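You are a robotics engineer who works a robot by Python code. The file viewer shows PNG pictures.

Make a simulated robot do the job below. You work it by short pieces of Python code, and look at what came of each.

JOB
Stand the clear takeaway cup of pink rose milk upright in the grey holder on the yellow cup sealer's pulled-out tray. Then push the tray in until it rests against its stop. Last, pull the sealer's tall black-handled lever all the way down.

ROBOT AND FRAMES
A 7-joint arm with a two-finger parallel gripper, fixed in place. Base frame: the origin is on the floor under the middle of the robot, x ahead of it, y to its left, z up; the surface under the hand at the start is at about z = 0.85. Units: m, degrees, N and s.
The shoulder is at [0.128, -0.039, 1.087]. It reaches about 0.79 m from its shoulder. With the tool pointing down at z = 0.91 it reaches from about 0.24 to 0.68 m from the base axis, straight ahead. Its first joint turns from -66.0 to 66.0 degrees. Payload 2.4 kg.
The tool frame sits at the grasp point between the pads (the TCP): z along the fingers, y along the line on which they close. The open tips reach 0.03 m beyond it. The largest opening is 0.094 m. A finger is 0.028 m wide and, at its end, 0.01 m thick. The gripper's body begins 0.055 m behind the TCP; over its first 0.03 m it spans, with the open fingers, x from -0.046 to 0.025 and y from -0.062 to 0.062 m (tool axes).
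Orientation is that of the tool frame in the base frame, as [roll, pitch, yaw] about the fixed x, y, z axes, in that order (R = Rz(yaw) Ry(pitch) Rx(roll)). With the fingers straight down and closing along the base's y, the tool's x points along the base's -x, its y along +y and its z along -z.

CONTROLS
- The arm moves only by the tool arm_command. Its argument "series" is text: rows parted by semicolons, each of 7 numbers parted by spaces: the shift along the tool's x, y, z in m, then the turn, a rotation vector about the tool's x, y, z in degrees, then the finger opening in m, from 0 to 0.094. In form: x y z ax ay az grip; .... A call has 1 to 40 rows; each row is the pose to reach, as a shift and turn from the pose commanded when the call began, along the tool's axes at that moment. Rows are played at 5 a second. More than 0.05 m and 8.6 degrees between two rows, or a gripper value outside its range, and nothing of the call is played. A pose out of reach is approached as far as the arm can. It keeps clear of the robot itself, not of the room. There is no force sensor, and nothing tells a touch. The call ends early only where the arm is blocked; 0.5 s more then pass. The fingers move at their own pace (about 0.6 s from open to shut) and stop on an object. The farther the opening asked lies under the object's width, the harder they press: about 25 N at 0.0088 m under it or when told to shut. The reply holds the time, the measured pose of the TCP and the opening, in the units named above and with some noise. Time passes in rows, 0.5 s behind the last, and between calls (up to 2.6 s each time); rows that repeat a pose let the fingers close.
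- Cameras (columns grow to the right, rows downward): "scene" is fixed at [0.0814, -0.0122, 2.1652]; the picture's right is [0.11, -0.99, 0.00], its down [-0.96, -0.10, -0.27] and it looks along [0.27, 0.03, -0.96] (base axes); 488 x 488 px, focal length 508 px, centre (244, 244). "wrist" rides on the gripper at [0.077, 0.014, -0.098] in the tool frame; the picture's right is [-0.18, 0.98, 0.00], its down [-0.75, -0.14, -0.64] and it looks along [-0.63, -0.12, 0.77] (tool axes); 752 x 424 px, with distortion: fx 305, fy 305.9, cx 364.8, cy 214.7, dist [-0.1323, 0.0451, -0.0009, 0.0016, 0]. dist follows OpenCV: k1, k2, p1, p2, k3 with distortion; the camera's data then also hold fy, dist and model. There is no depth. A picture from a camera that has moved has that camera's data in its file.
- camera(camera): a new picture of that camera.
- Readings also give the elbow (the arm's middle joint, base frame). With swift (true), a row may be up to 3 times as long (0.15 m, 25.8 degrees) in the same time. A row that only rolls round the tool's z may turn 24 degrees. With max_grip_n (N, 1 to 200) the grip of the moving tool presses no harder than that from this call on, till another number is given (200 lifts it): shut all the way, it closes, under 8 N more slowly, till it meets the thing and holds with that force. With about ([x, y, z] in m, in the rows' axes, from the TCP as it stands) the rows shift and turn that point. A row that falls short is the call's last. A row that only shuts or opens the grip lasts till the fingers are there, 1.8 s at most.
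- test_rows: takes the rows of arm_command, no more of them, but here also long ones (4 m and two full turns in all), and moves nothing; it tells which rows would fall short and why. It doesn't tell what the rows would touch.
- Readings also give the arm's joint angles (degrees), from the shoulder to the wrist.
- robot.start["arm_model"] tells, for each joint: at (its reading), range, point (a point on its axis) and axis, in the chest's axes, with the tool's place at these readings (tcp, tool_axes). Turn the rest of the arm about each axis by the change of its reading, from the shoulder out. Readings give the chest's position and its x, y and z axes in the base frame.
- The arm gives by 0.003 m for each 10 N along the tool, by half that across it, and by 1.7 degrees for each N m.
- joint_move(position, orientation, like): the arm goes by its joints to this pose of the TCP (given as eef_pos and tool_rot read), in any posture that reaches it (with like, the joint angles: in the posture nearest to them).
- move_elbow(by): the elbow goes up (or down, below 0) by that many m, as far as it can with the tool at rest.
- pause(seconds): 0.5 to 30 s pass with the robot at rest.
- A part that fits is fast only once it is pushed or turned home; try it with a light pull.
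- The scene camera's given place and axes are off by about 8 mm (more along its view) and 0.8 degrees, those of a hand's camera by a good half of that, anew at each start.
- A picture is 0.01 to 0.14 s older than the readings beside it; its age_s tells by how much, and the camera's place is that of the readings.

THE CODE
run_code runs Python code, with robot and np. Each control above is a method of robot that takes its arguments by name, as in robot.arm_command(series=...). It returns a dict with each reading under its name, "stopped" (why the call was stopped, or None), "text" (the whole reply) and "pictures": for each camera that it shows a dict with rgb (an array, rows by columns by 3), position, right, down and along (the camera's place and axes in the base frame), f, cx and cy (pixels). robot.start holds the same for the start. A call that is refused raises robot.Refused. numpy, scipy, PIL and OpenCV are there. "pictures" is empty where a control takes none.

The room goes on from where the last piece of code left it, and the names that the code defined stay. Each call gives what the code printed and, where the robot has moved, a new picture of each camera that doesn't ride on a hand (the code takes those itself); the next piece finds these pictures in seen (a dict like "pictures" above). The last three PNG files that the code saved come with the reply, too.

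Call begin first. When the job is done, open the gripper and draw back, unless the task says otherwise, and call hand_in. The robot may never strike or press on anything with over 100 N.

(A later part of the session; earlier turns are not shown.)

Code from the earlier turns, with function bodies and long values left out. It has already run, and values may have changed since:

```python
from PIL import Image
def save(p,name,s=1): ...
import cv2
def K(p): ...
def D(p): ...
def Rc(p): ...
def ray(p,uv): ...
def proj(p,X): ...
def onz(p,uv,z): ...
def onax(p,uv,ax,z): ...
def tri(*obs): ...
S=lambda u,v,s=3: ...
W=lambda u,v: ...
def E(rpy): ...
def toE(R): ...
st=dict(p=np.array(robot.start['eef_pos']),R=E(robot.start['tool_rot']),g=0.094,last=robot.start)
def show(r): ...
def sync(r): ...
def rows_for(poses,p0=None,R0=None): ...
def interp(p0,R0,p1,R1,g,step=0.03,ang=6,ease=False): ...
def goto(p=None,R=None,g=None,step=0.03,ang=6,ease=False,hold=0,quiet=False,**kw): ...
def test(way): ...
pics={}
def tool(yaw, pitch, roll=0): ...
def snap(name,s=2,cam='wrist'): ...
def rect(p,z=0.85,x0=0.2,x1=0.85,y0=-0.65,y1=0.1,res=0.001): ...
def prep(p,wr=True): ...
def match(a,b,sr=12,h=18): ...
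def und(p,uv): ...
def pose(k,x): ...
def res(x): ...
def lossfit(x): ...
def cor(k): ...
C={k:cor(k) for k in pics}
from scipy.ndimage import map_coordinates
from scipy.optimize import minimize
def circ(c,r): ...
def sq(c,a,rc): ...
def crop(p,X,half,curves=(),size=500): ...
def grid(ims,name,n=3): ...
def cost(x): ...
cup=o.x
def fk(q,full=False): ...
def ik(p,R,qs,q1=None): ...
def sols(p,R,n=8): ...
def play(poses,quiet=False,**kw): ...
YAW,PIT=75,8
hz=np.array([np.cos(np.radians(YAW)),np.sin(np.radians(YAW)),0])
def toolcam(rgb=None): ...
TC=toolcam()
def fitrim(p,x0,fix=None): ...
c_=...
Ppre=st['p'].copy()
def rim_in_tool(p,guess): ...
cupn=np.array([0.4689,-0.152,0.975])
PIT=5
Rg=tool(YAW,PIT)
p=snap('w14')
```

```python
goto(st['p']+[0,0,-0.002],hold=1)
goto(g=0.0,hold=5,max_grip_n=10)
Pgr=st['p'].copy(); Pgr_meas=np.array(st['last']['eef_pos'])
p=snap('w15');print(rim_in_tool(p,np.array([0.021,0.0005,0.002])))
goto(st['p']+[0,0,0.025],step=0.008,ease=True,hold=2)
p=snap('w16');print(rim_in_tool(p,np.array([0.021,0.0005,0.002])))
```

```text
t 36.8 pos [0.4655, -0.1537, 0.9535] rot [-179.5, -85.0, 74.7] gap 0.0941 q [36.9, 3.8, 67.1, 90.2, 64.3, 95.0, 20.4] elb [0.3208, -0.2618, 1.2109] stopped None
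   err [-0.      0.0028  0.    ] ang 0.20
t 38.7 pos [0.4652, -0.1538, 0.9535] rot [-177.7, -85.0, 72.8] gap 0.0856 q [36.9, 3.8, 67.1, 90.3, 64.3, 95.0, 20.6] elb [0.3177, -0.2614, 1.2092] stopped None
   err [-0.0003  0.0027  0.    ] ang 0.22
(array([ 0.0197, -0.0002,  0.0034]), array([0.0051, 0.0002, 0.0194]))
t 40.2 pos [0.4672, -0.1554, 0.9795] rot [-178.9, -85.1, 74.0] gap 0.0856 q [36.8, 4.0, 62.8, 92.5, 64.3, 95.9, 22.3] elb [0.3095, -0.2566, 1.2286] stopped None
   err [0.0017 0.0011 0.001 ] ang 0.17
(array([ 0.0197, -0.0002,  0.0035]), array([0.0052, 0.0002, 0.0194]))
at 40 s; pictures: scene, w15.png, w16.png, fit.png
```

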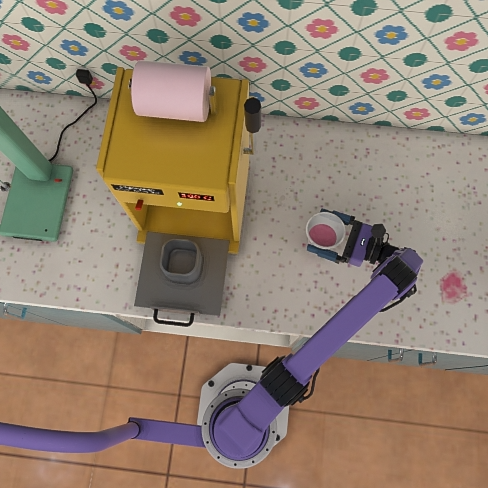

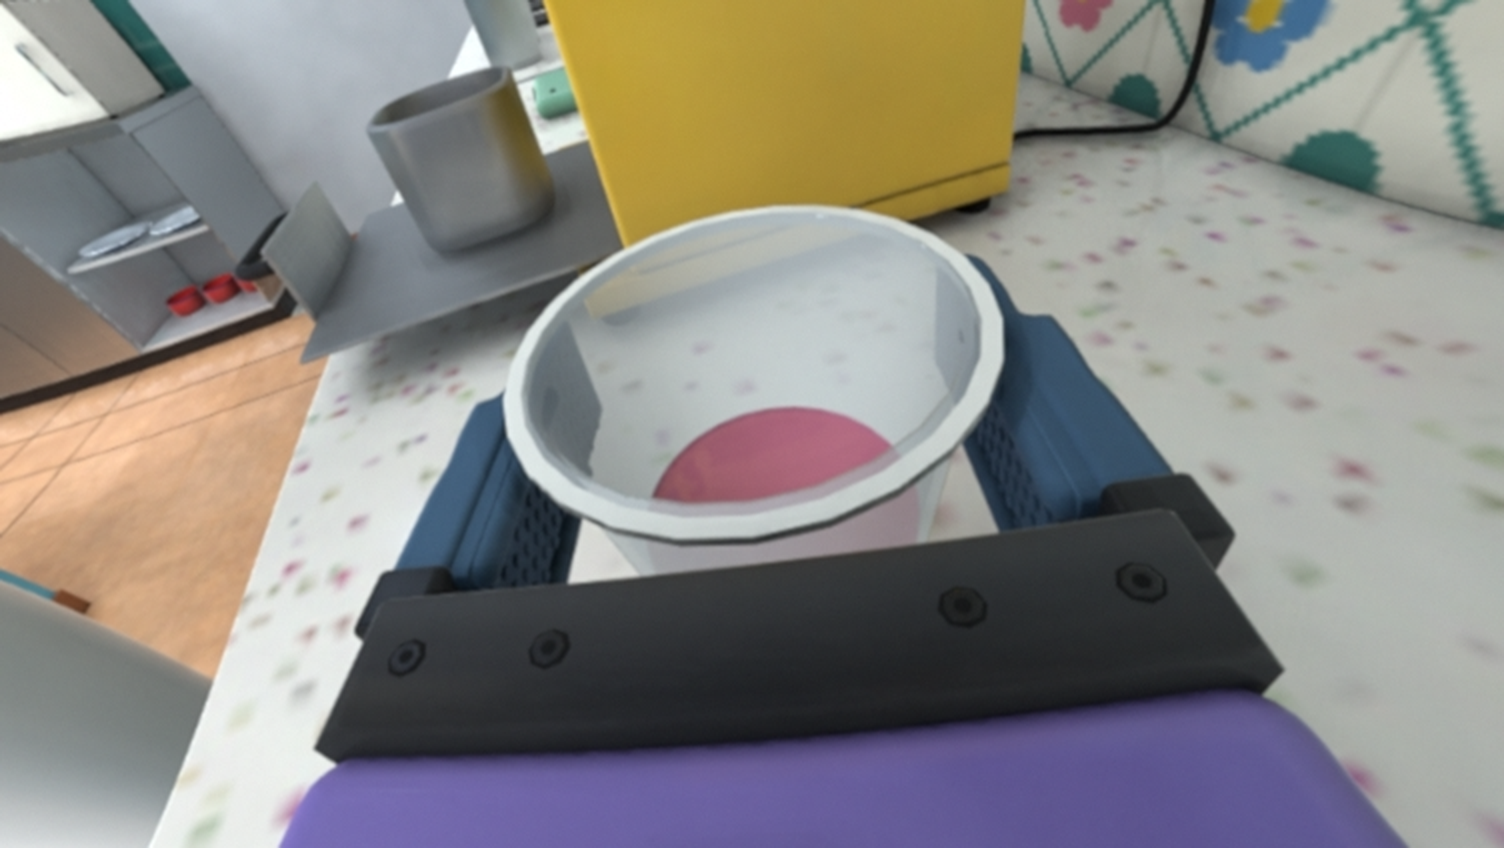

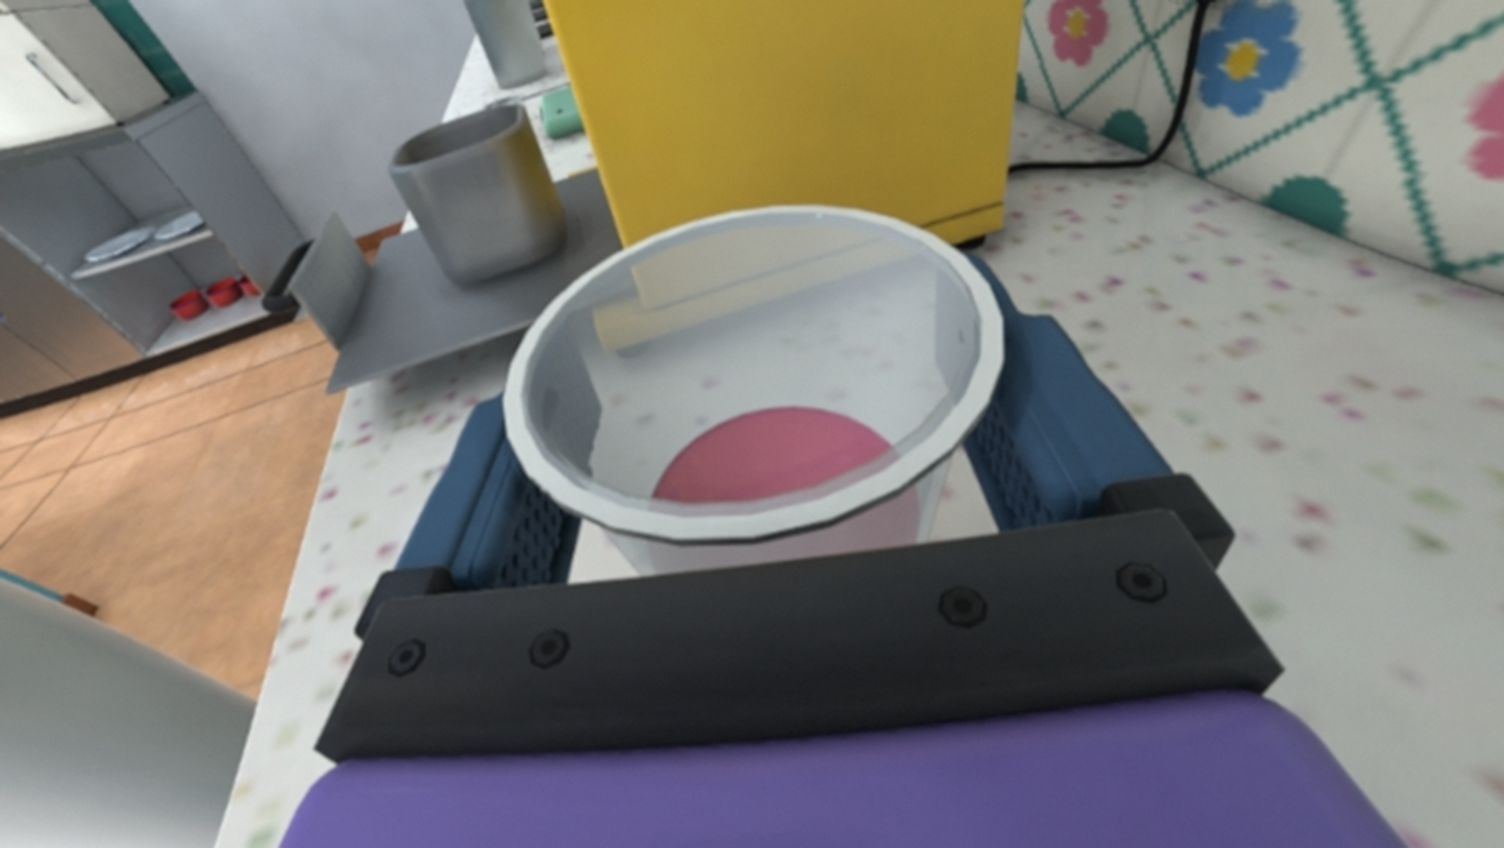

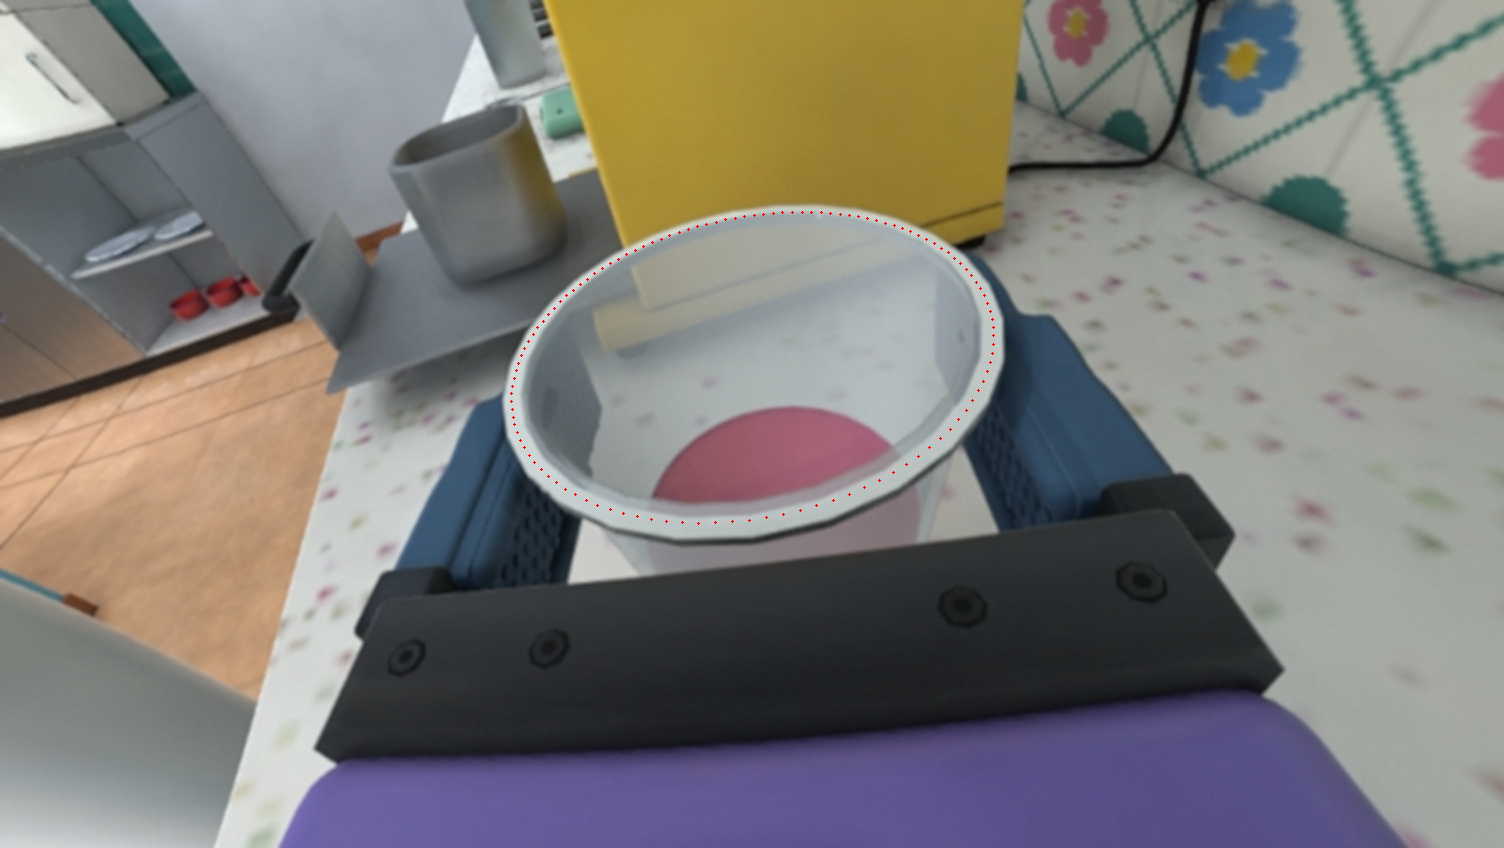

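```python
Y2=82;R2=tool(Y2,PIT);h2=np.array([np.cos(np.radians(Y2)),np.sin(np.radians(Y2)),0])
Pover=np.array([0.372,0.1905,1.092])-0.005*h2
test([([0.44,-0.15,1.095],Rg),([0.358,-0.04,1.095],R2),([0.358,0.08,1.095],R2),(Pover,R2),(Pover-[0,0,0.105],R2)])
goto([0.45,-0.155,1.095],step=0.02,ease=True)
goto([0.358,-0.04,1.095],R2,step=0.02,ease=True)
goto([0.358,0.07,1.095],R2,step=0.02,ease=True,hold=2)
p=snap('w17');print(rim_in_tool(p,np.array([0.0197,0,0.0035])))
C['w17']=cor('w17')
hc=np.array([0.372,0.1905,0.968])
def hcv(hc): return [sq(hc,0.0455,0.03)[::2],sq(hc,0.041,0.025)[::2],sq([*hc[:2],0.886],0.045,0.03)[::2]]
C['w16']=cor('w16')
grid([crop(C[k],[*hc[:2],0.94],h_,hcv(hc),750) for k,h_ in [('w16',70),('w17',110)]],'hold.png',2)
```

```text
5 rows: every row is in reach
t 42.5 pos [0.448, -0.1531, 1.0965] rot [-179.4, -85.1, 74.4] gap 0.0856 q [36.7, 5.5, 42.3, 102.3, 64.5, 101.2, 31.7] elb [0.2703, -0.2244, 1.3166] stopped None
   err [-0.002   0.0019  0.0015] ang 0.11
t 45.1 pos [0.3583, -0.0388, 1.0945] rot [179.9, -85.0, 82.1] gap 0.0856 q [32.5, 4.3, 29.6, 133.1, 61.0, 93.4, 15.2] elb [0.246, -0.1705, 1.3589] stopped None
   err [ 0.0003  0.0012 -0.0005] ang 0.01
t 47.4 pos [0.3582, 0.072, 1.0944] rot [-179.4, -85.0, 81.5] gap 0.0856 q [18.9, 2.5, 25.0, 145.3, 75.9, 87.4, 9.5] elb [0.2621, -0.0986, 1.3742] stopped None
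   err [ 0.0002  0.002  -0.0006] ang 0.11
(array([ 0.02  , -0.0002,  0.0034]), array([0.0051, 0.0002, 0.0197]))
at 47 s; pictures: scene, w17.png, fit.png, hold.png
```

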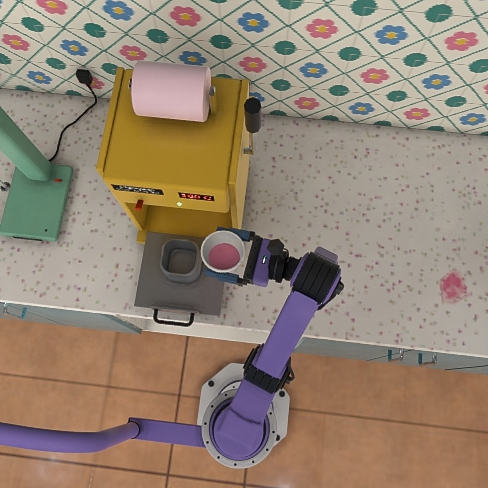

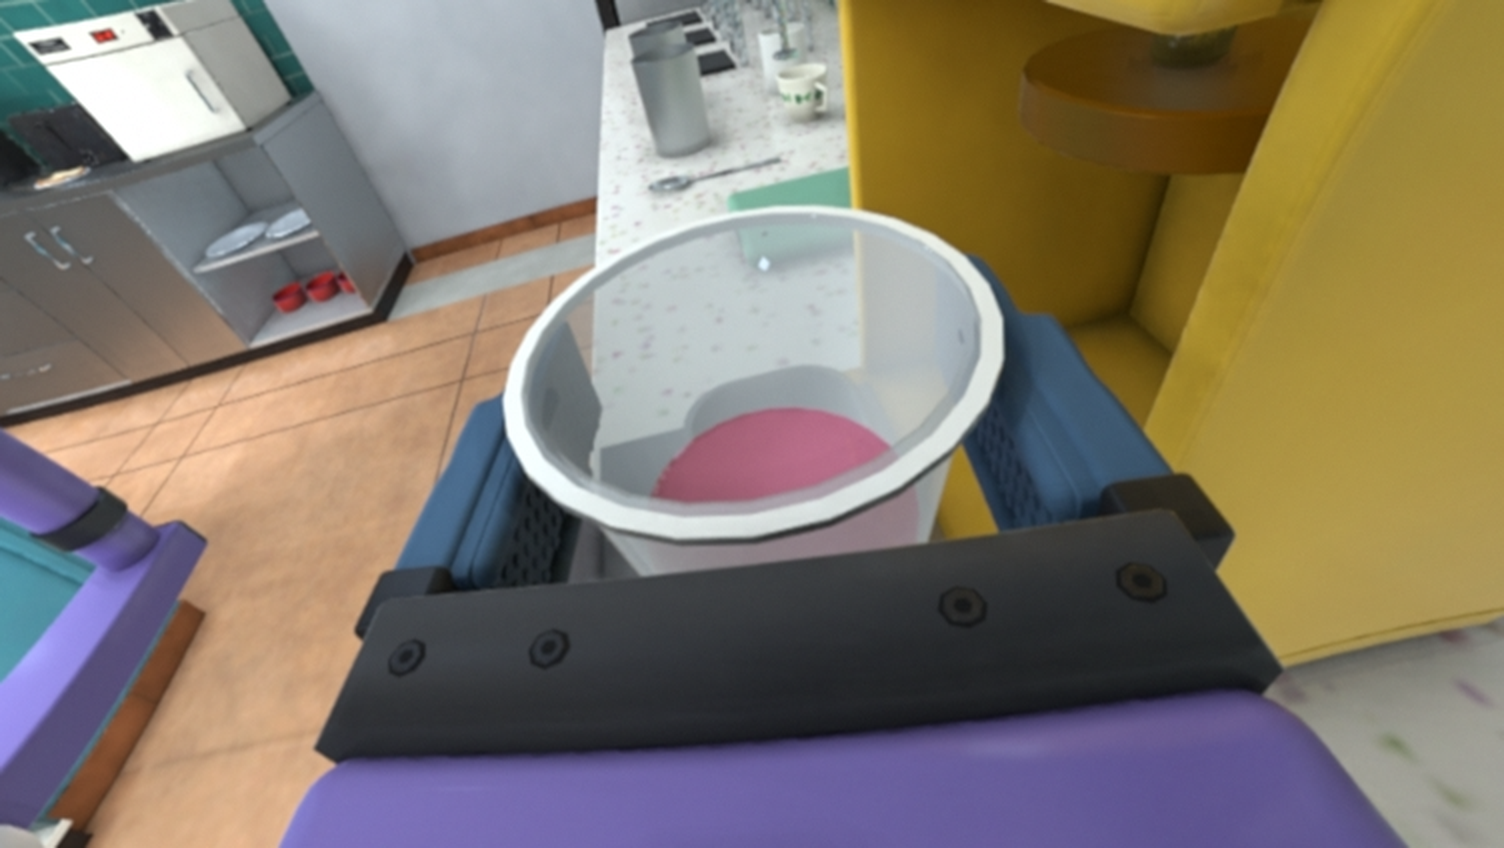

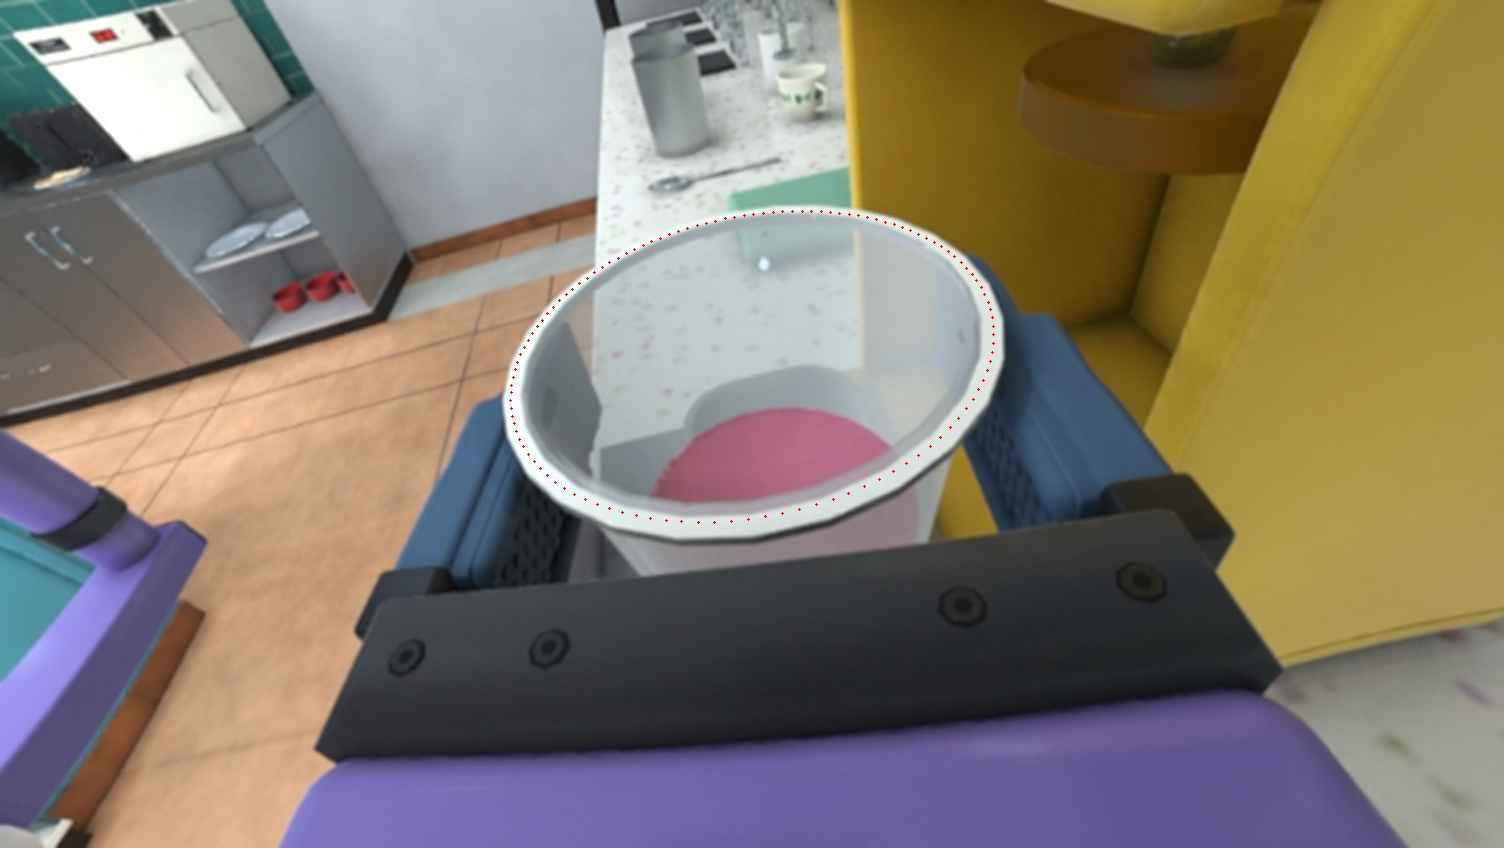

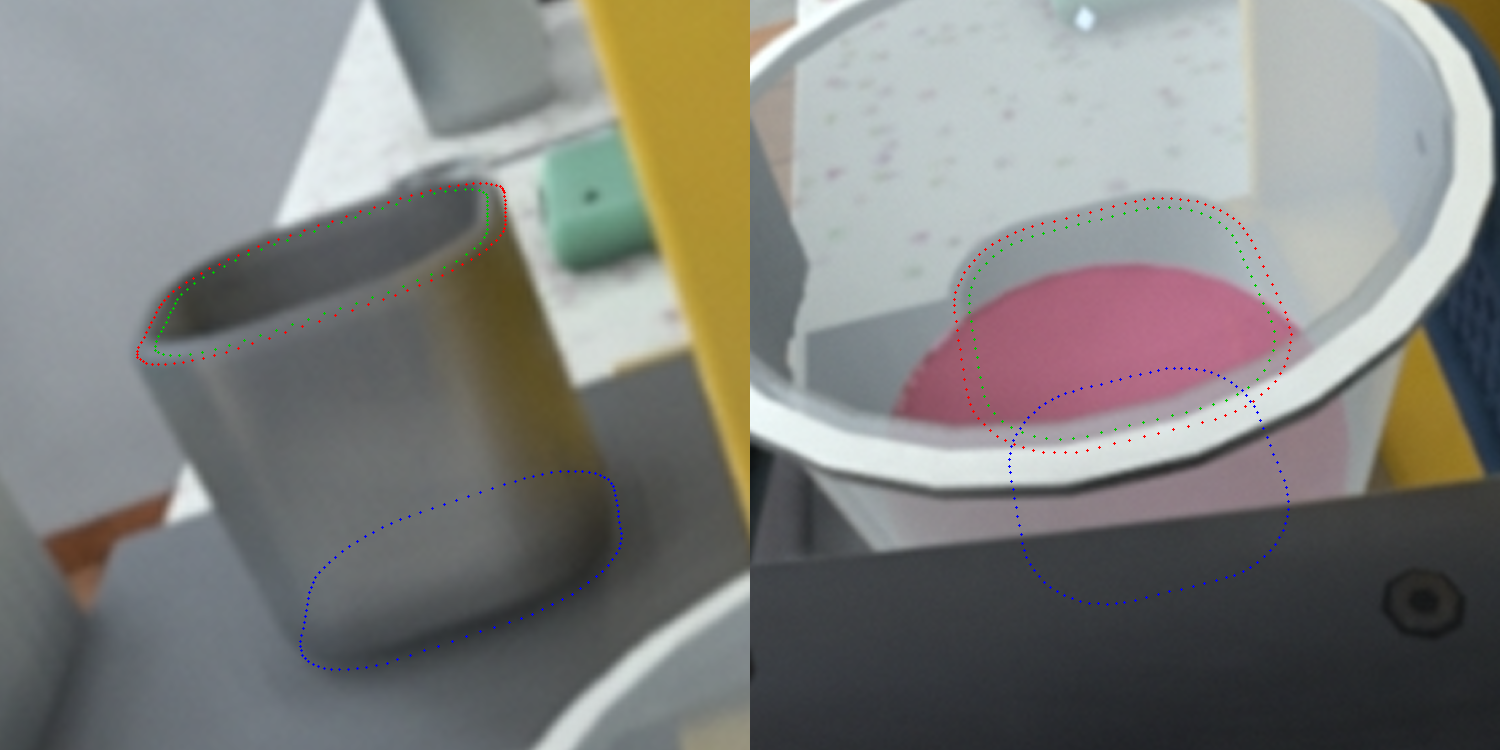

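```python
hc=np.array([0.3712,0.1905,0.970])
Pover=np.array([hc[0],hc[1],1.092])-0.005*h2
goto([0.362,0.17,1.093],R2,step=0.015,ease=True)
goto(Pover,R2,step=0.01,ease=True,hold=2)
p=snap('w18');C['w18']=cor('w18')
ps=snap('s18',3,'scene');C['s18']=cor('s18')
print(Pover)
grid([crop(C['s18'],[*hc[:2],1.0],60,hcv(hc)+[circ([*hc[:2],1.112],0.0453)[::3]],750),crop(C['s18'],[*hc[:2],1.0],60,[],750)],'hold.png',2)
```

```text
t 49.9 pos [0.3626, 0.17, 1.0933] rot [-179.8, -85.1, 82.0] gap 0.0856 q [20.8, -27.0, 24.8, 146.9, 103.3, 83.1, 8.1] elb [0.2697, -0.0318, 1.3722] stopped None
   err [0.0006 0.     0.0003] ang 0.22
t 51.0 pos [0.3711, 0.1852, 1.093] rot [-179.6, -85.1, 81.7] gap 0.0856 q [18.4, -26.9, 25.7, 145.1, 105.5, 82.5, 8.9] elb [0.2746, -0.0179, 1.3706] stopped None
   err [ 0.0006 -0.0003  0.001 ] ang 0.14
[0.3705 0.1855 1.092 ]
at 51 s; pictures: scene, w18.png, s18.png, hold.png
```

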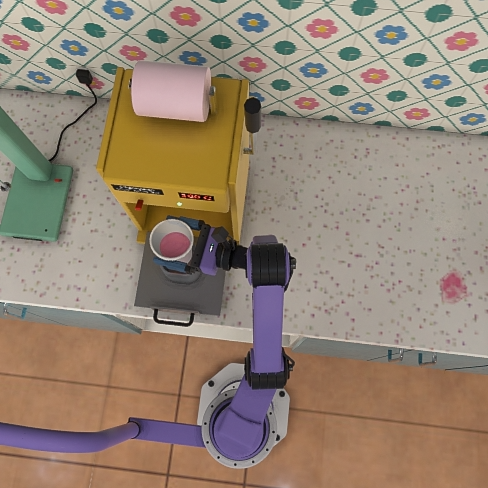

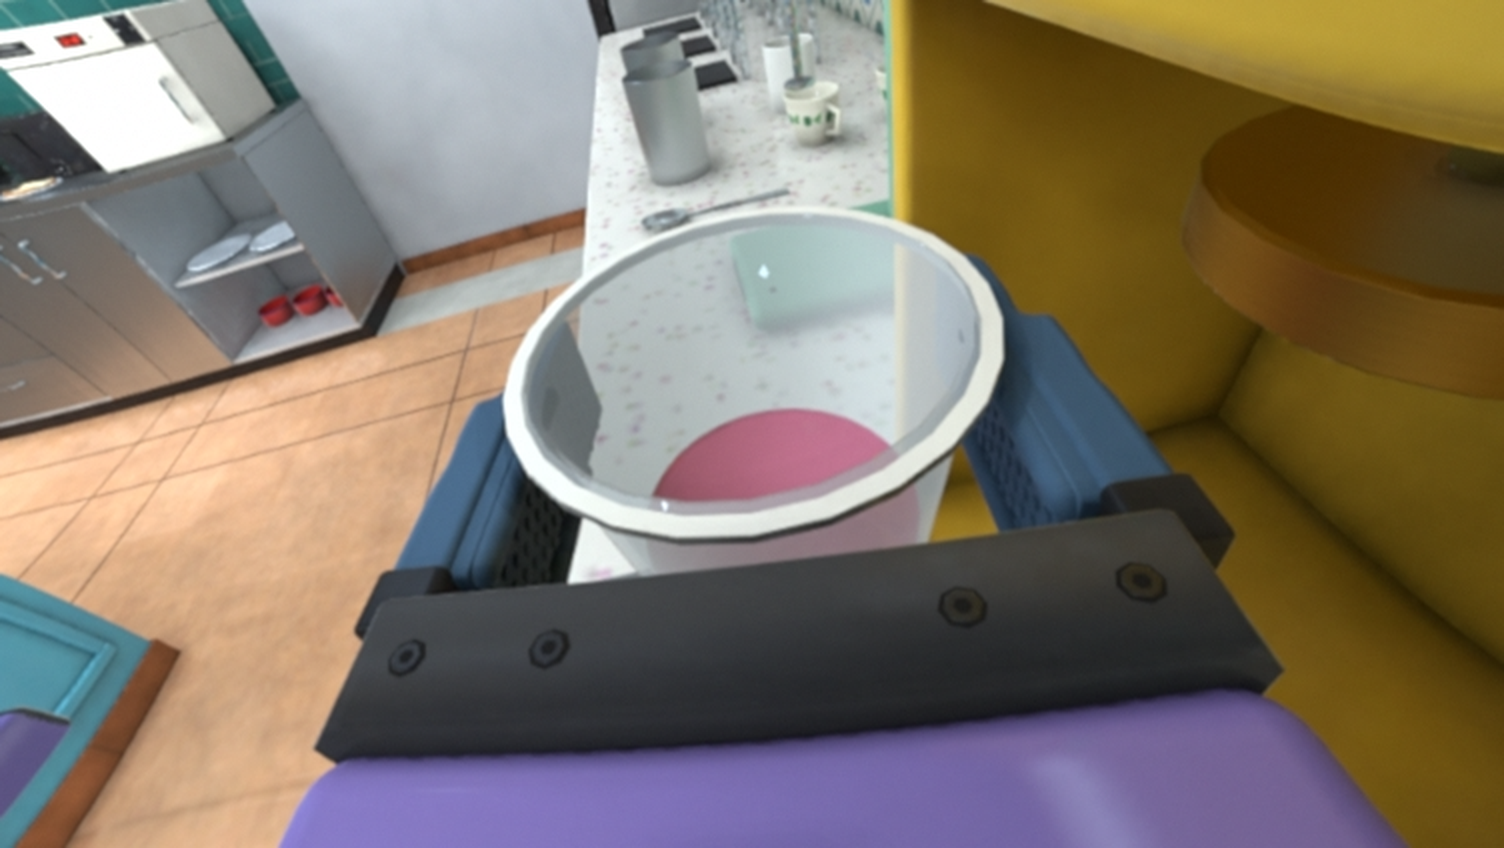

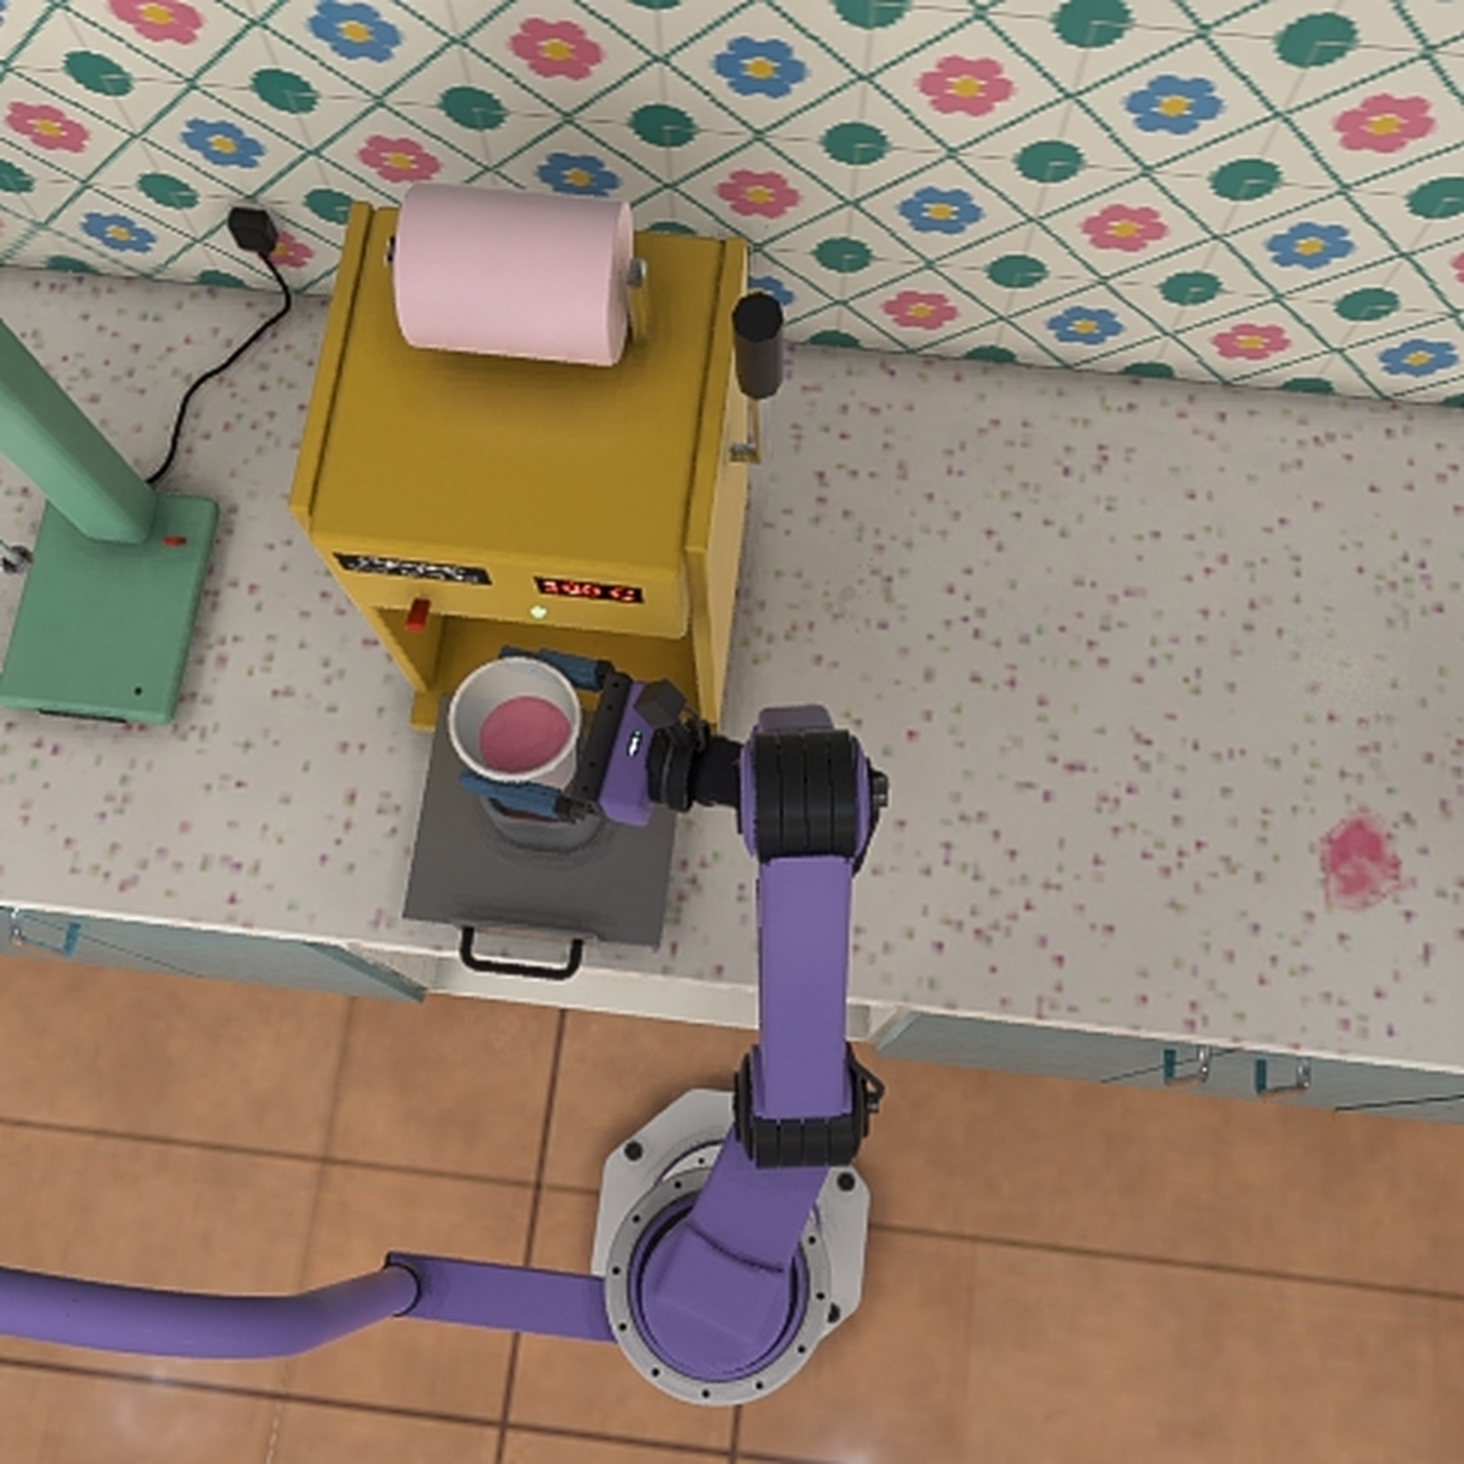

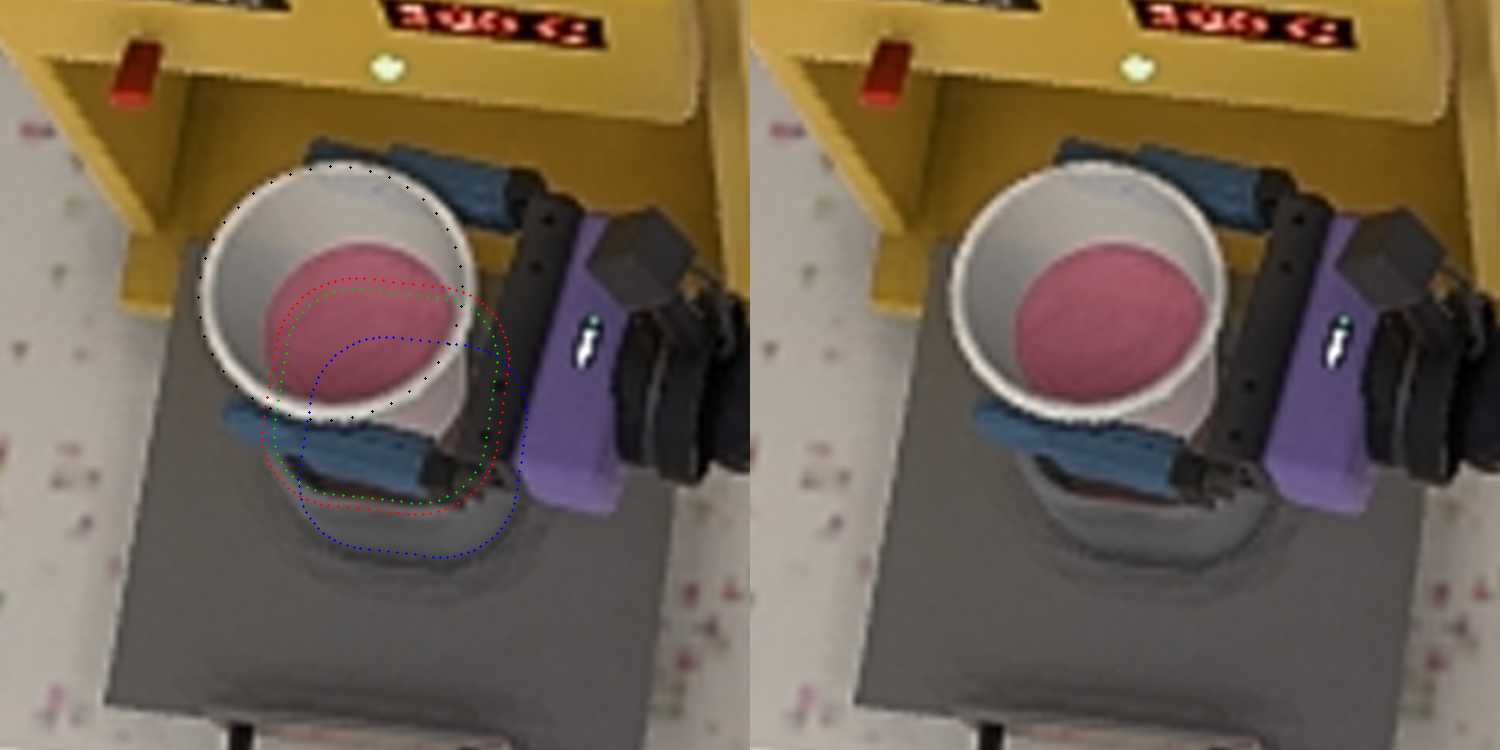

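```python
Pover=Pover+[0,0.0008,0]
for z in [1.06,1.025,1.003]:
    goto([*Pover[:2],z],step=0.008,ease=True,hold=1)
    p=snap('w19');o,_=rim_in_tool(p,np.array([0.02,0,0.0034]));print(z,o)
    if abs(o-[0.02,-0.0002,0.0034]).max()>0.0015: break
ps=snap('s19',3,'scene');C['s19']=cor('s19')
grid([crop(C['s19'],[*hc[:2],1.0],60,hcv(hc)+[circ([*hc[:2],z+0.02],0.0453)[::3]],750),crop(C['s19'],[*hc[:2],1.0],60,[],750)],'hold.png',2)
```

```text
t 53.0 pos [0.3711, 0.1868, 1.0611] rot [179.8, -85.2, 82.2] gap 0.0856 q [18.0, -26.7, 34.3, 144.4, 106.6, 84.7, 1.2] elb [0.3132, -0.0137, 1.3458] stopped None
   err [0.0006 0.0005 0.0011] ang 0.20
1.06 [ 0.0199 -0.0003  0.0037]
t 54.7 pos [0.3703, 0.1883, 1.0259] rot [179.5, -85.0, 82.5] gap 0.0856 q [17.9, -26.5, 43.6, 142.5, 107.1, 86.9, -5.9] elb [0.3473, -0.0079, 1.3119] stopped None
   err [-0.0002  0.002   0.0009] ang 0.04
1.025 [ 0.0199 -0.0004  0.0036]
t 56.1 pos [0.3698, 0.1879, 1.0041] rot [179.7, -85.1, 82.4] gap 0.0856 q [17.7, -26.5, 49.2, 140.7, 107.3, 88.0, -9.6] elb [0.3627, -0.0067, 1.2898] stopped None
   err [-0.0007  0.0016  0.0011] ang 0.14
1.003 [ 0.0199 -0.0004  0.0036]
at 56 s; pictures: scene, fit.png, s19.png, hold.png
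```

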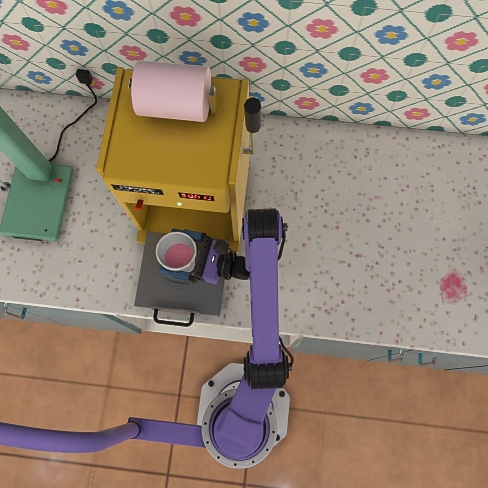

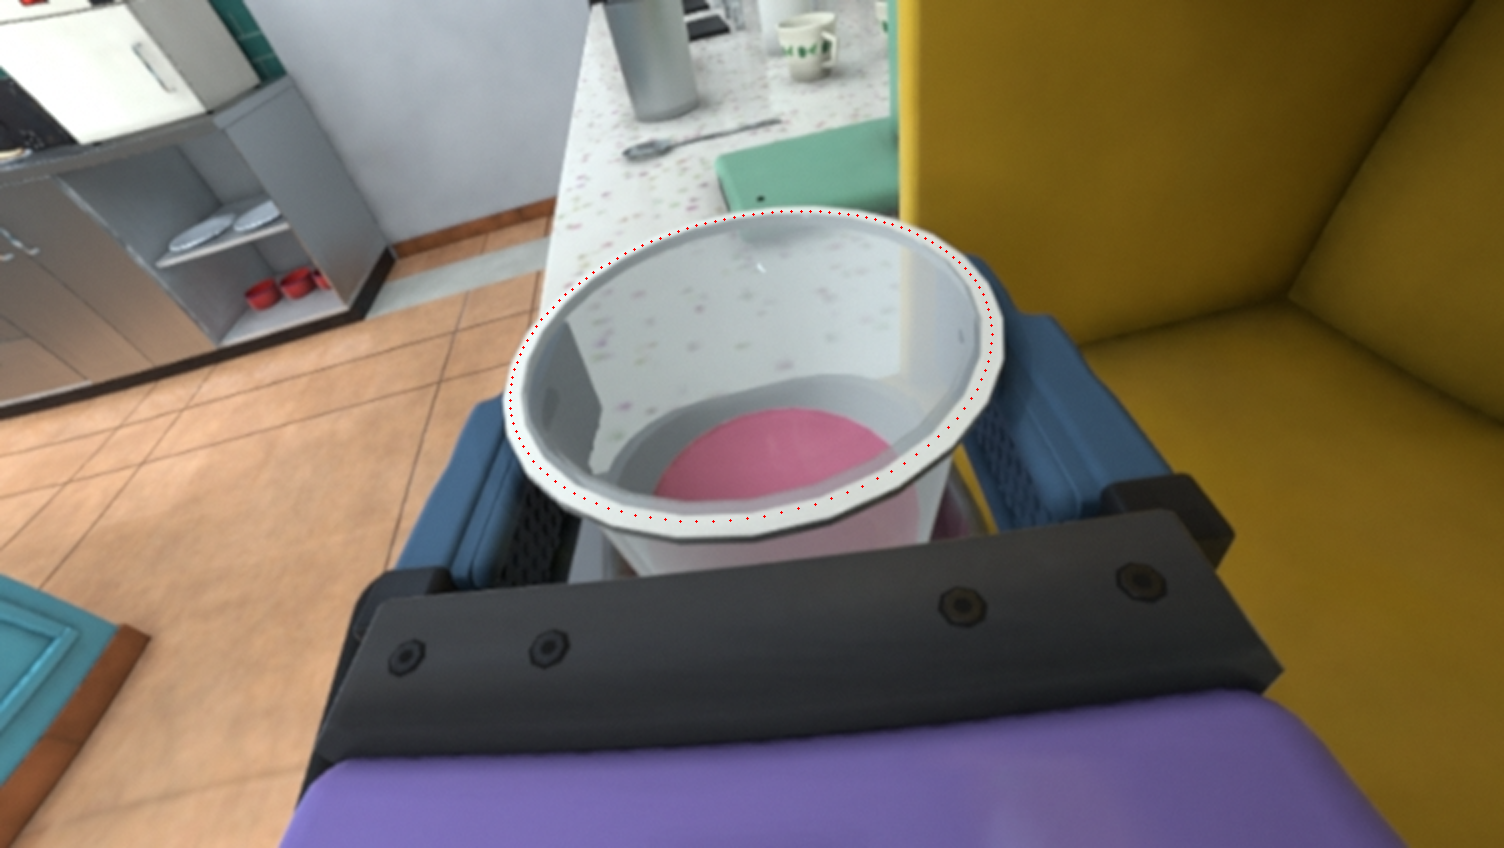

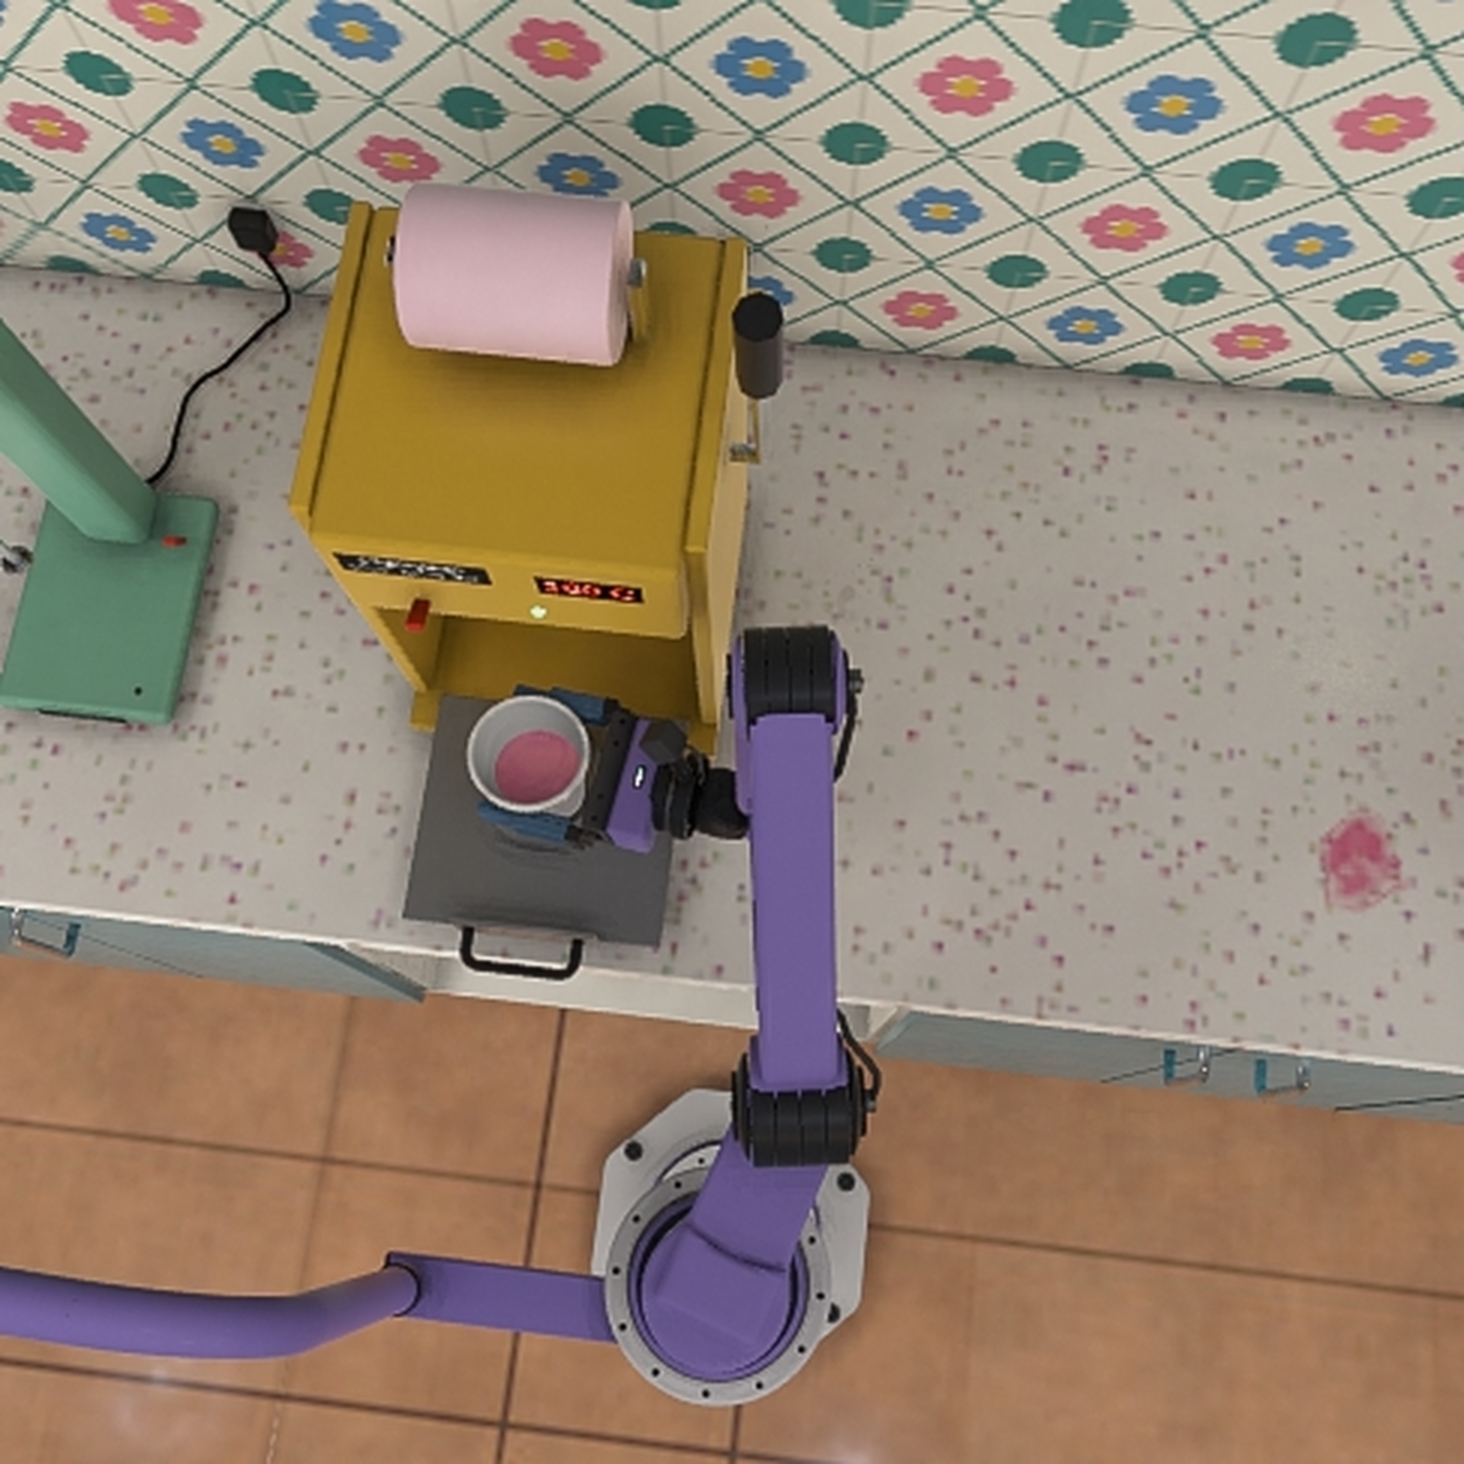

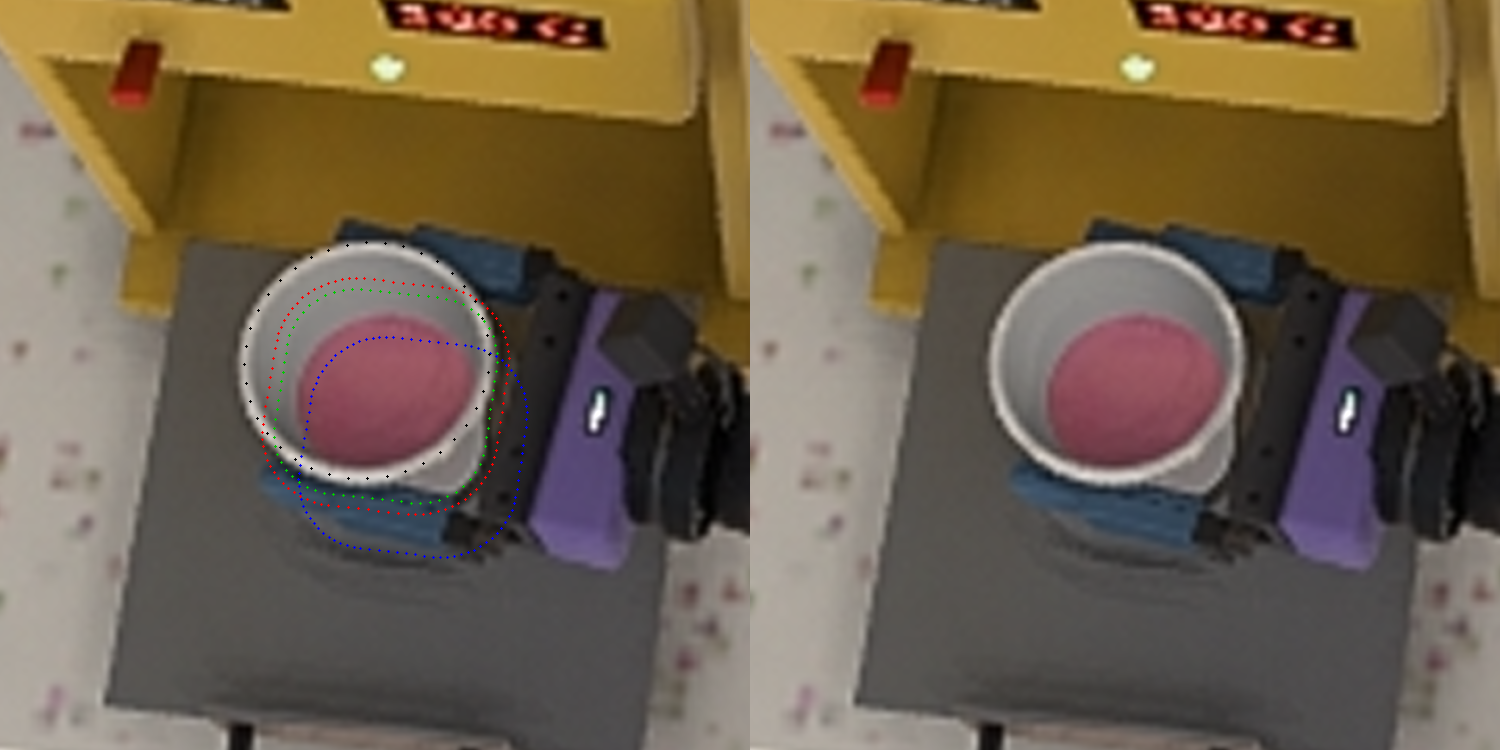

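```python
for z in [0.998,0.995,0.992,0.9895,0.9875]:
    goto([Pover[0]+0.0007,Pover[1],z],step=0.003,hold=1)
    p=snap('w20');o,_=rim_in_tool(p,np.array([0.02,0,0.0034]));print(z,o,'cam z',p['position'][2])
    if abs(o-[0.0199,-0.0004,0.0036]).max()>0.0007: break
```

```text
t 56.9 pos [0.3711, 0.1878, 0.9975] rot [-179.9, -85.1, 81.8] gap 0.0856 q [17.7, -26.4, 50.6, 139.9, 107.3, 88.2, -10.1] elb [0.3661, -0.0039, 1.2832] stopped None
   err [-0.0001  0.0015 -0.0005] ang 0.14
0.998 [ 0.02   -0.0004  0.0035] cam z 1.0831
t 57.6 pos [0.3721, 0.1865, 0.9987] rot [-178.0, -85.5, 79.9] gap 0.0857 q [17.8, -26.3, 51.0, 139.7, 107.1, 88.5, -10.1] elb [0.3655, -0.0057, 1.2862] stopped None
   err [0.0009 0.0002 0.0037] ang 0.54
0.995 [ 0.02   -0.0004  0.0035] cam z 1.0813
t 58.3 pos [0.3724, 0.186, 0.9951] rot [179.3, -85.5, 82.8] gap 0.0856 q [17.7, -26.3, 51.5, 139.3, 107.1, 88.6, -10.4] elb [0.3709, -0.0035, 1.2791] stopped None
   err [ 0.0012 -0.0003  0.0031] ang 0.51
0.992 [ 0.0217 -0.0006  0.0033] cam z 1.081
at 58 s; pictures: scene, w20.png, fit.png
```

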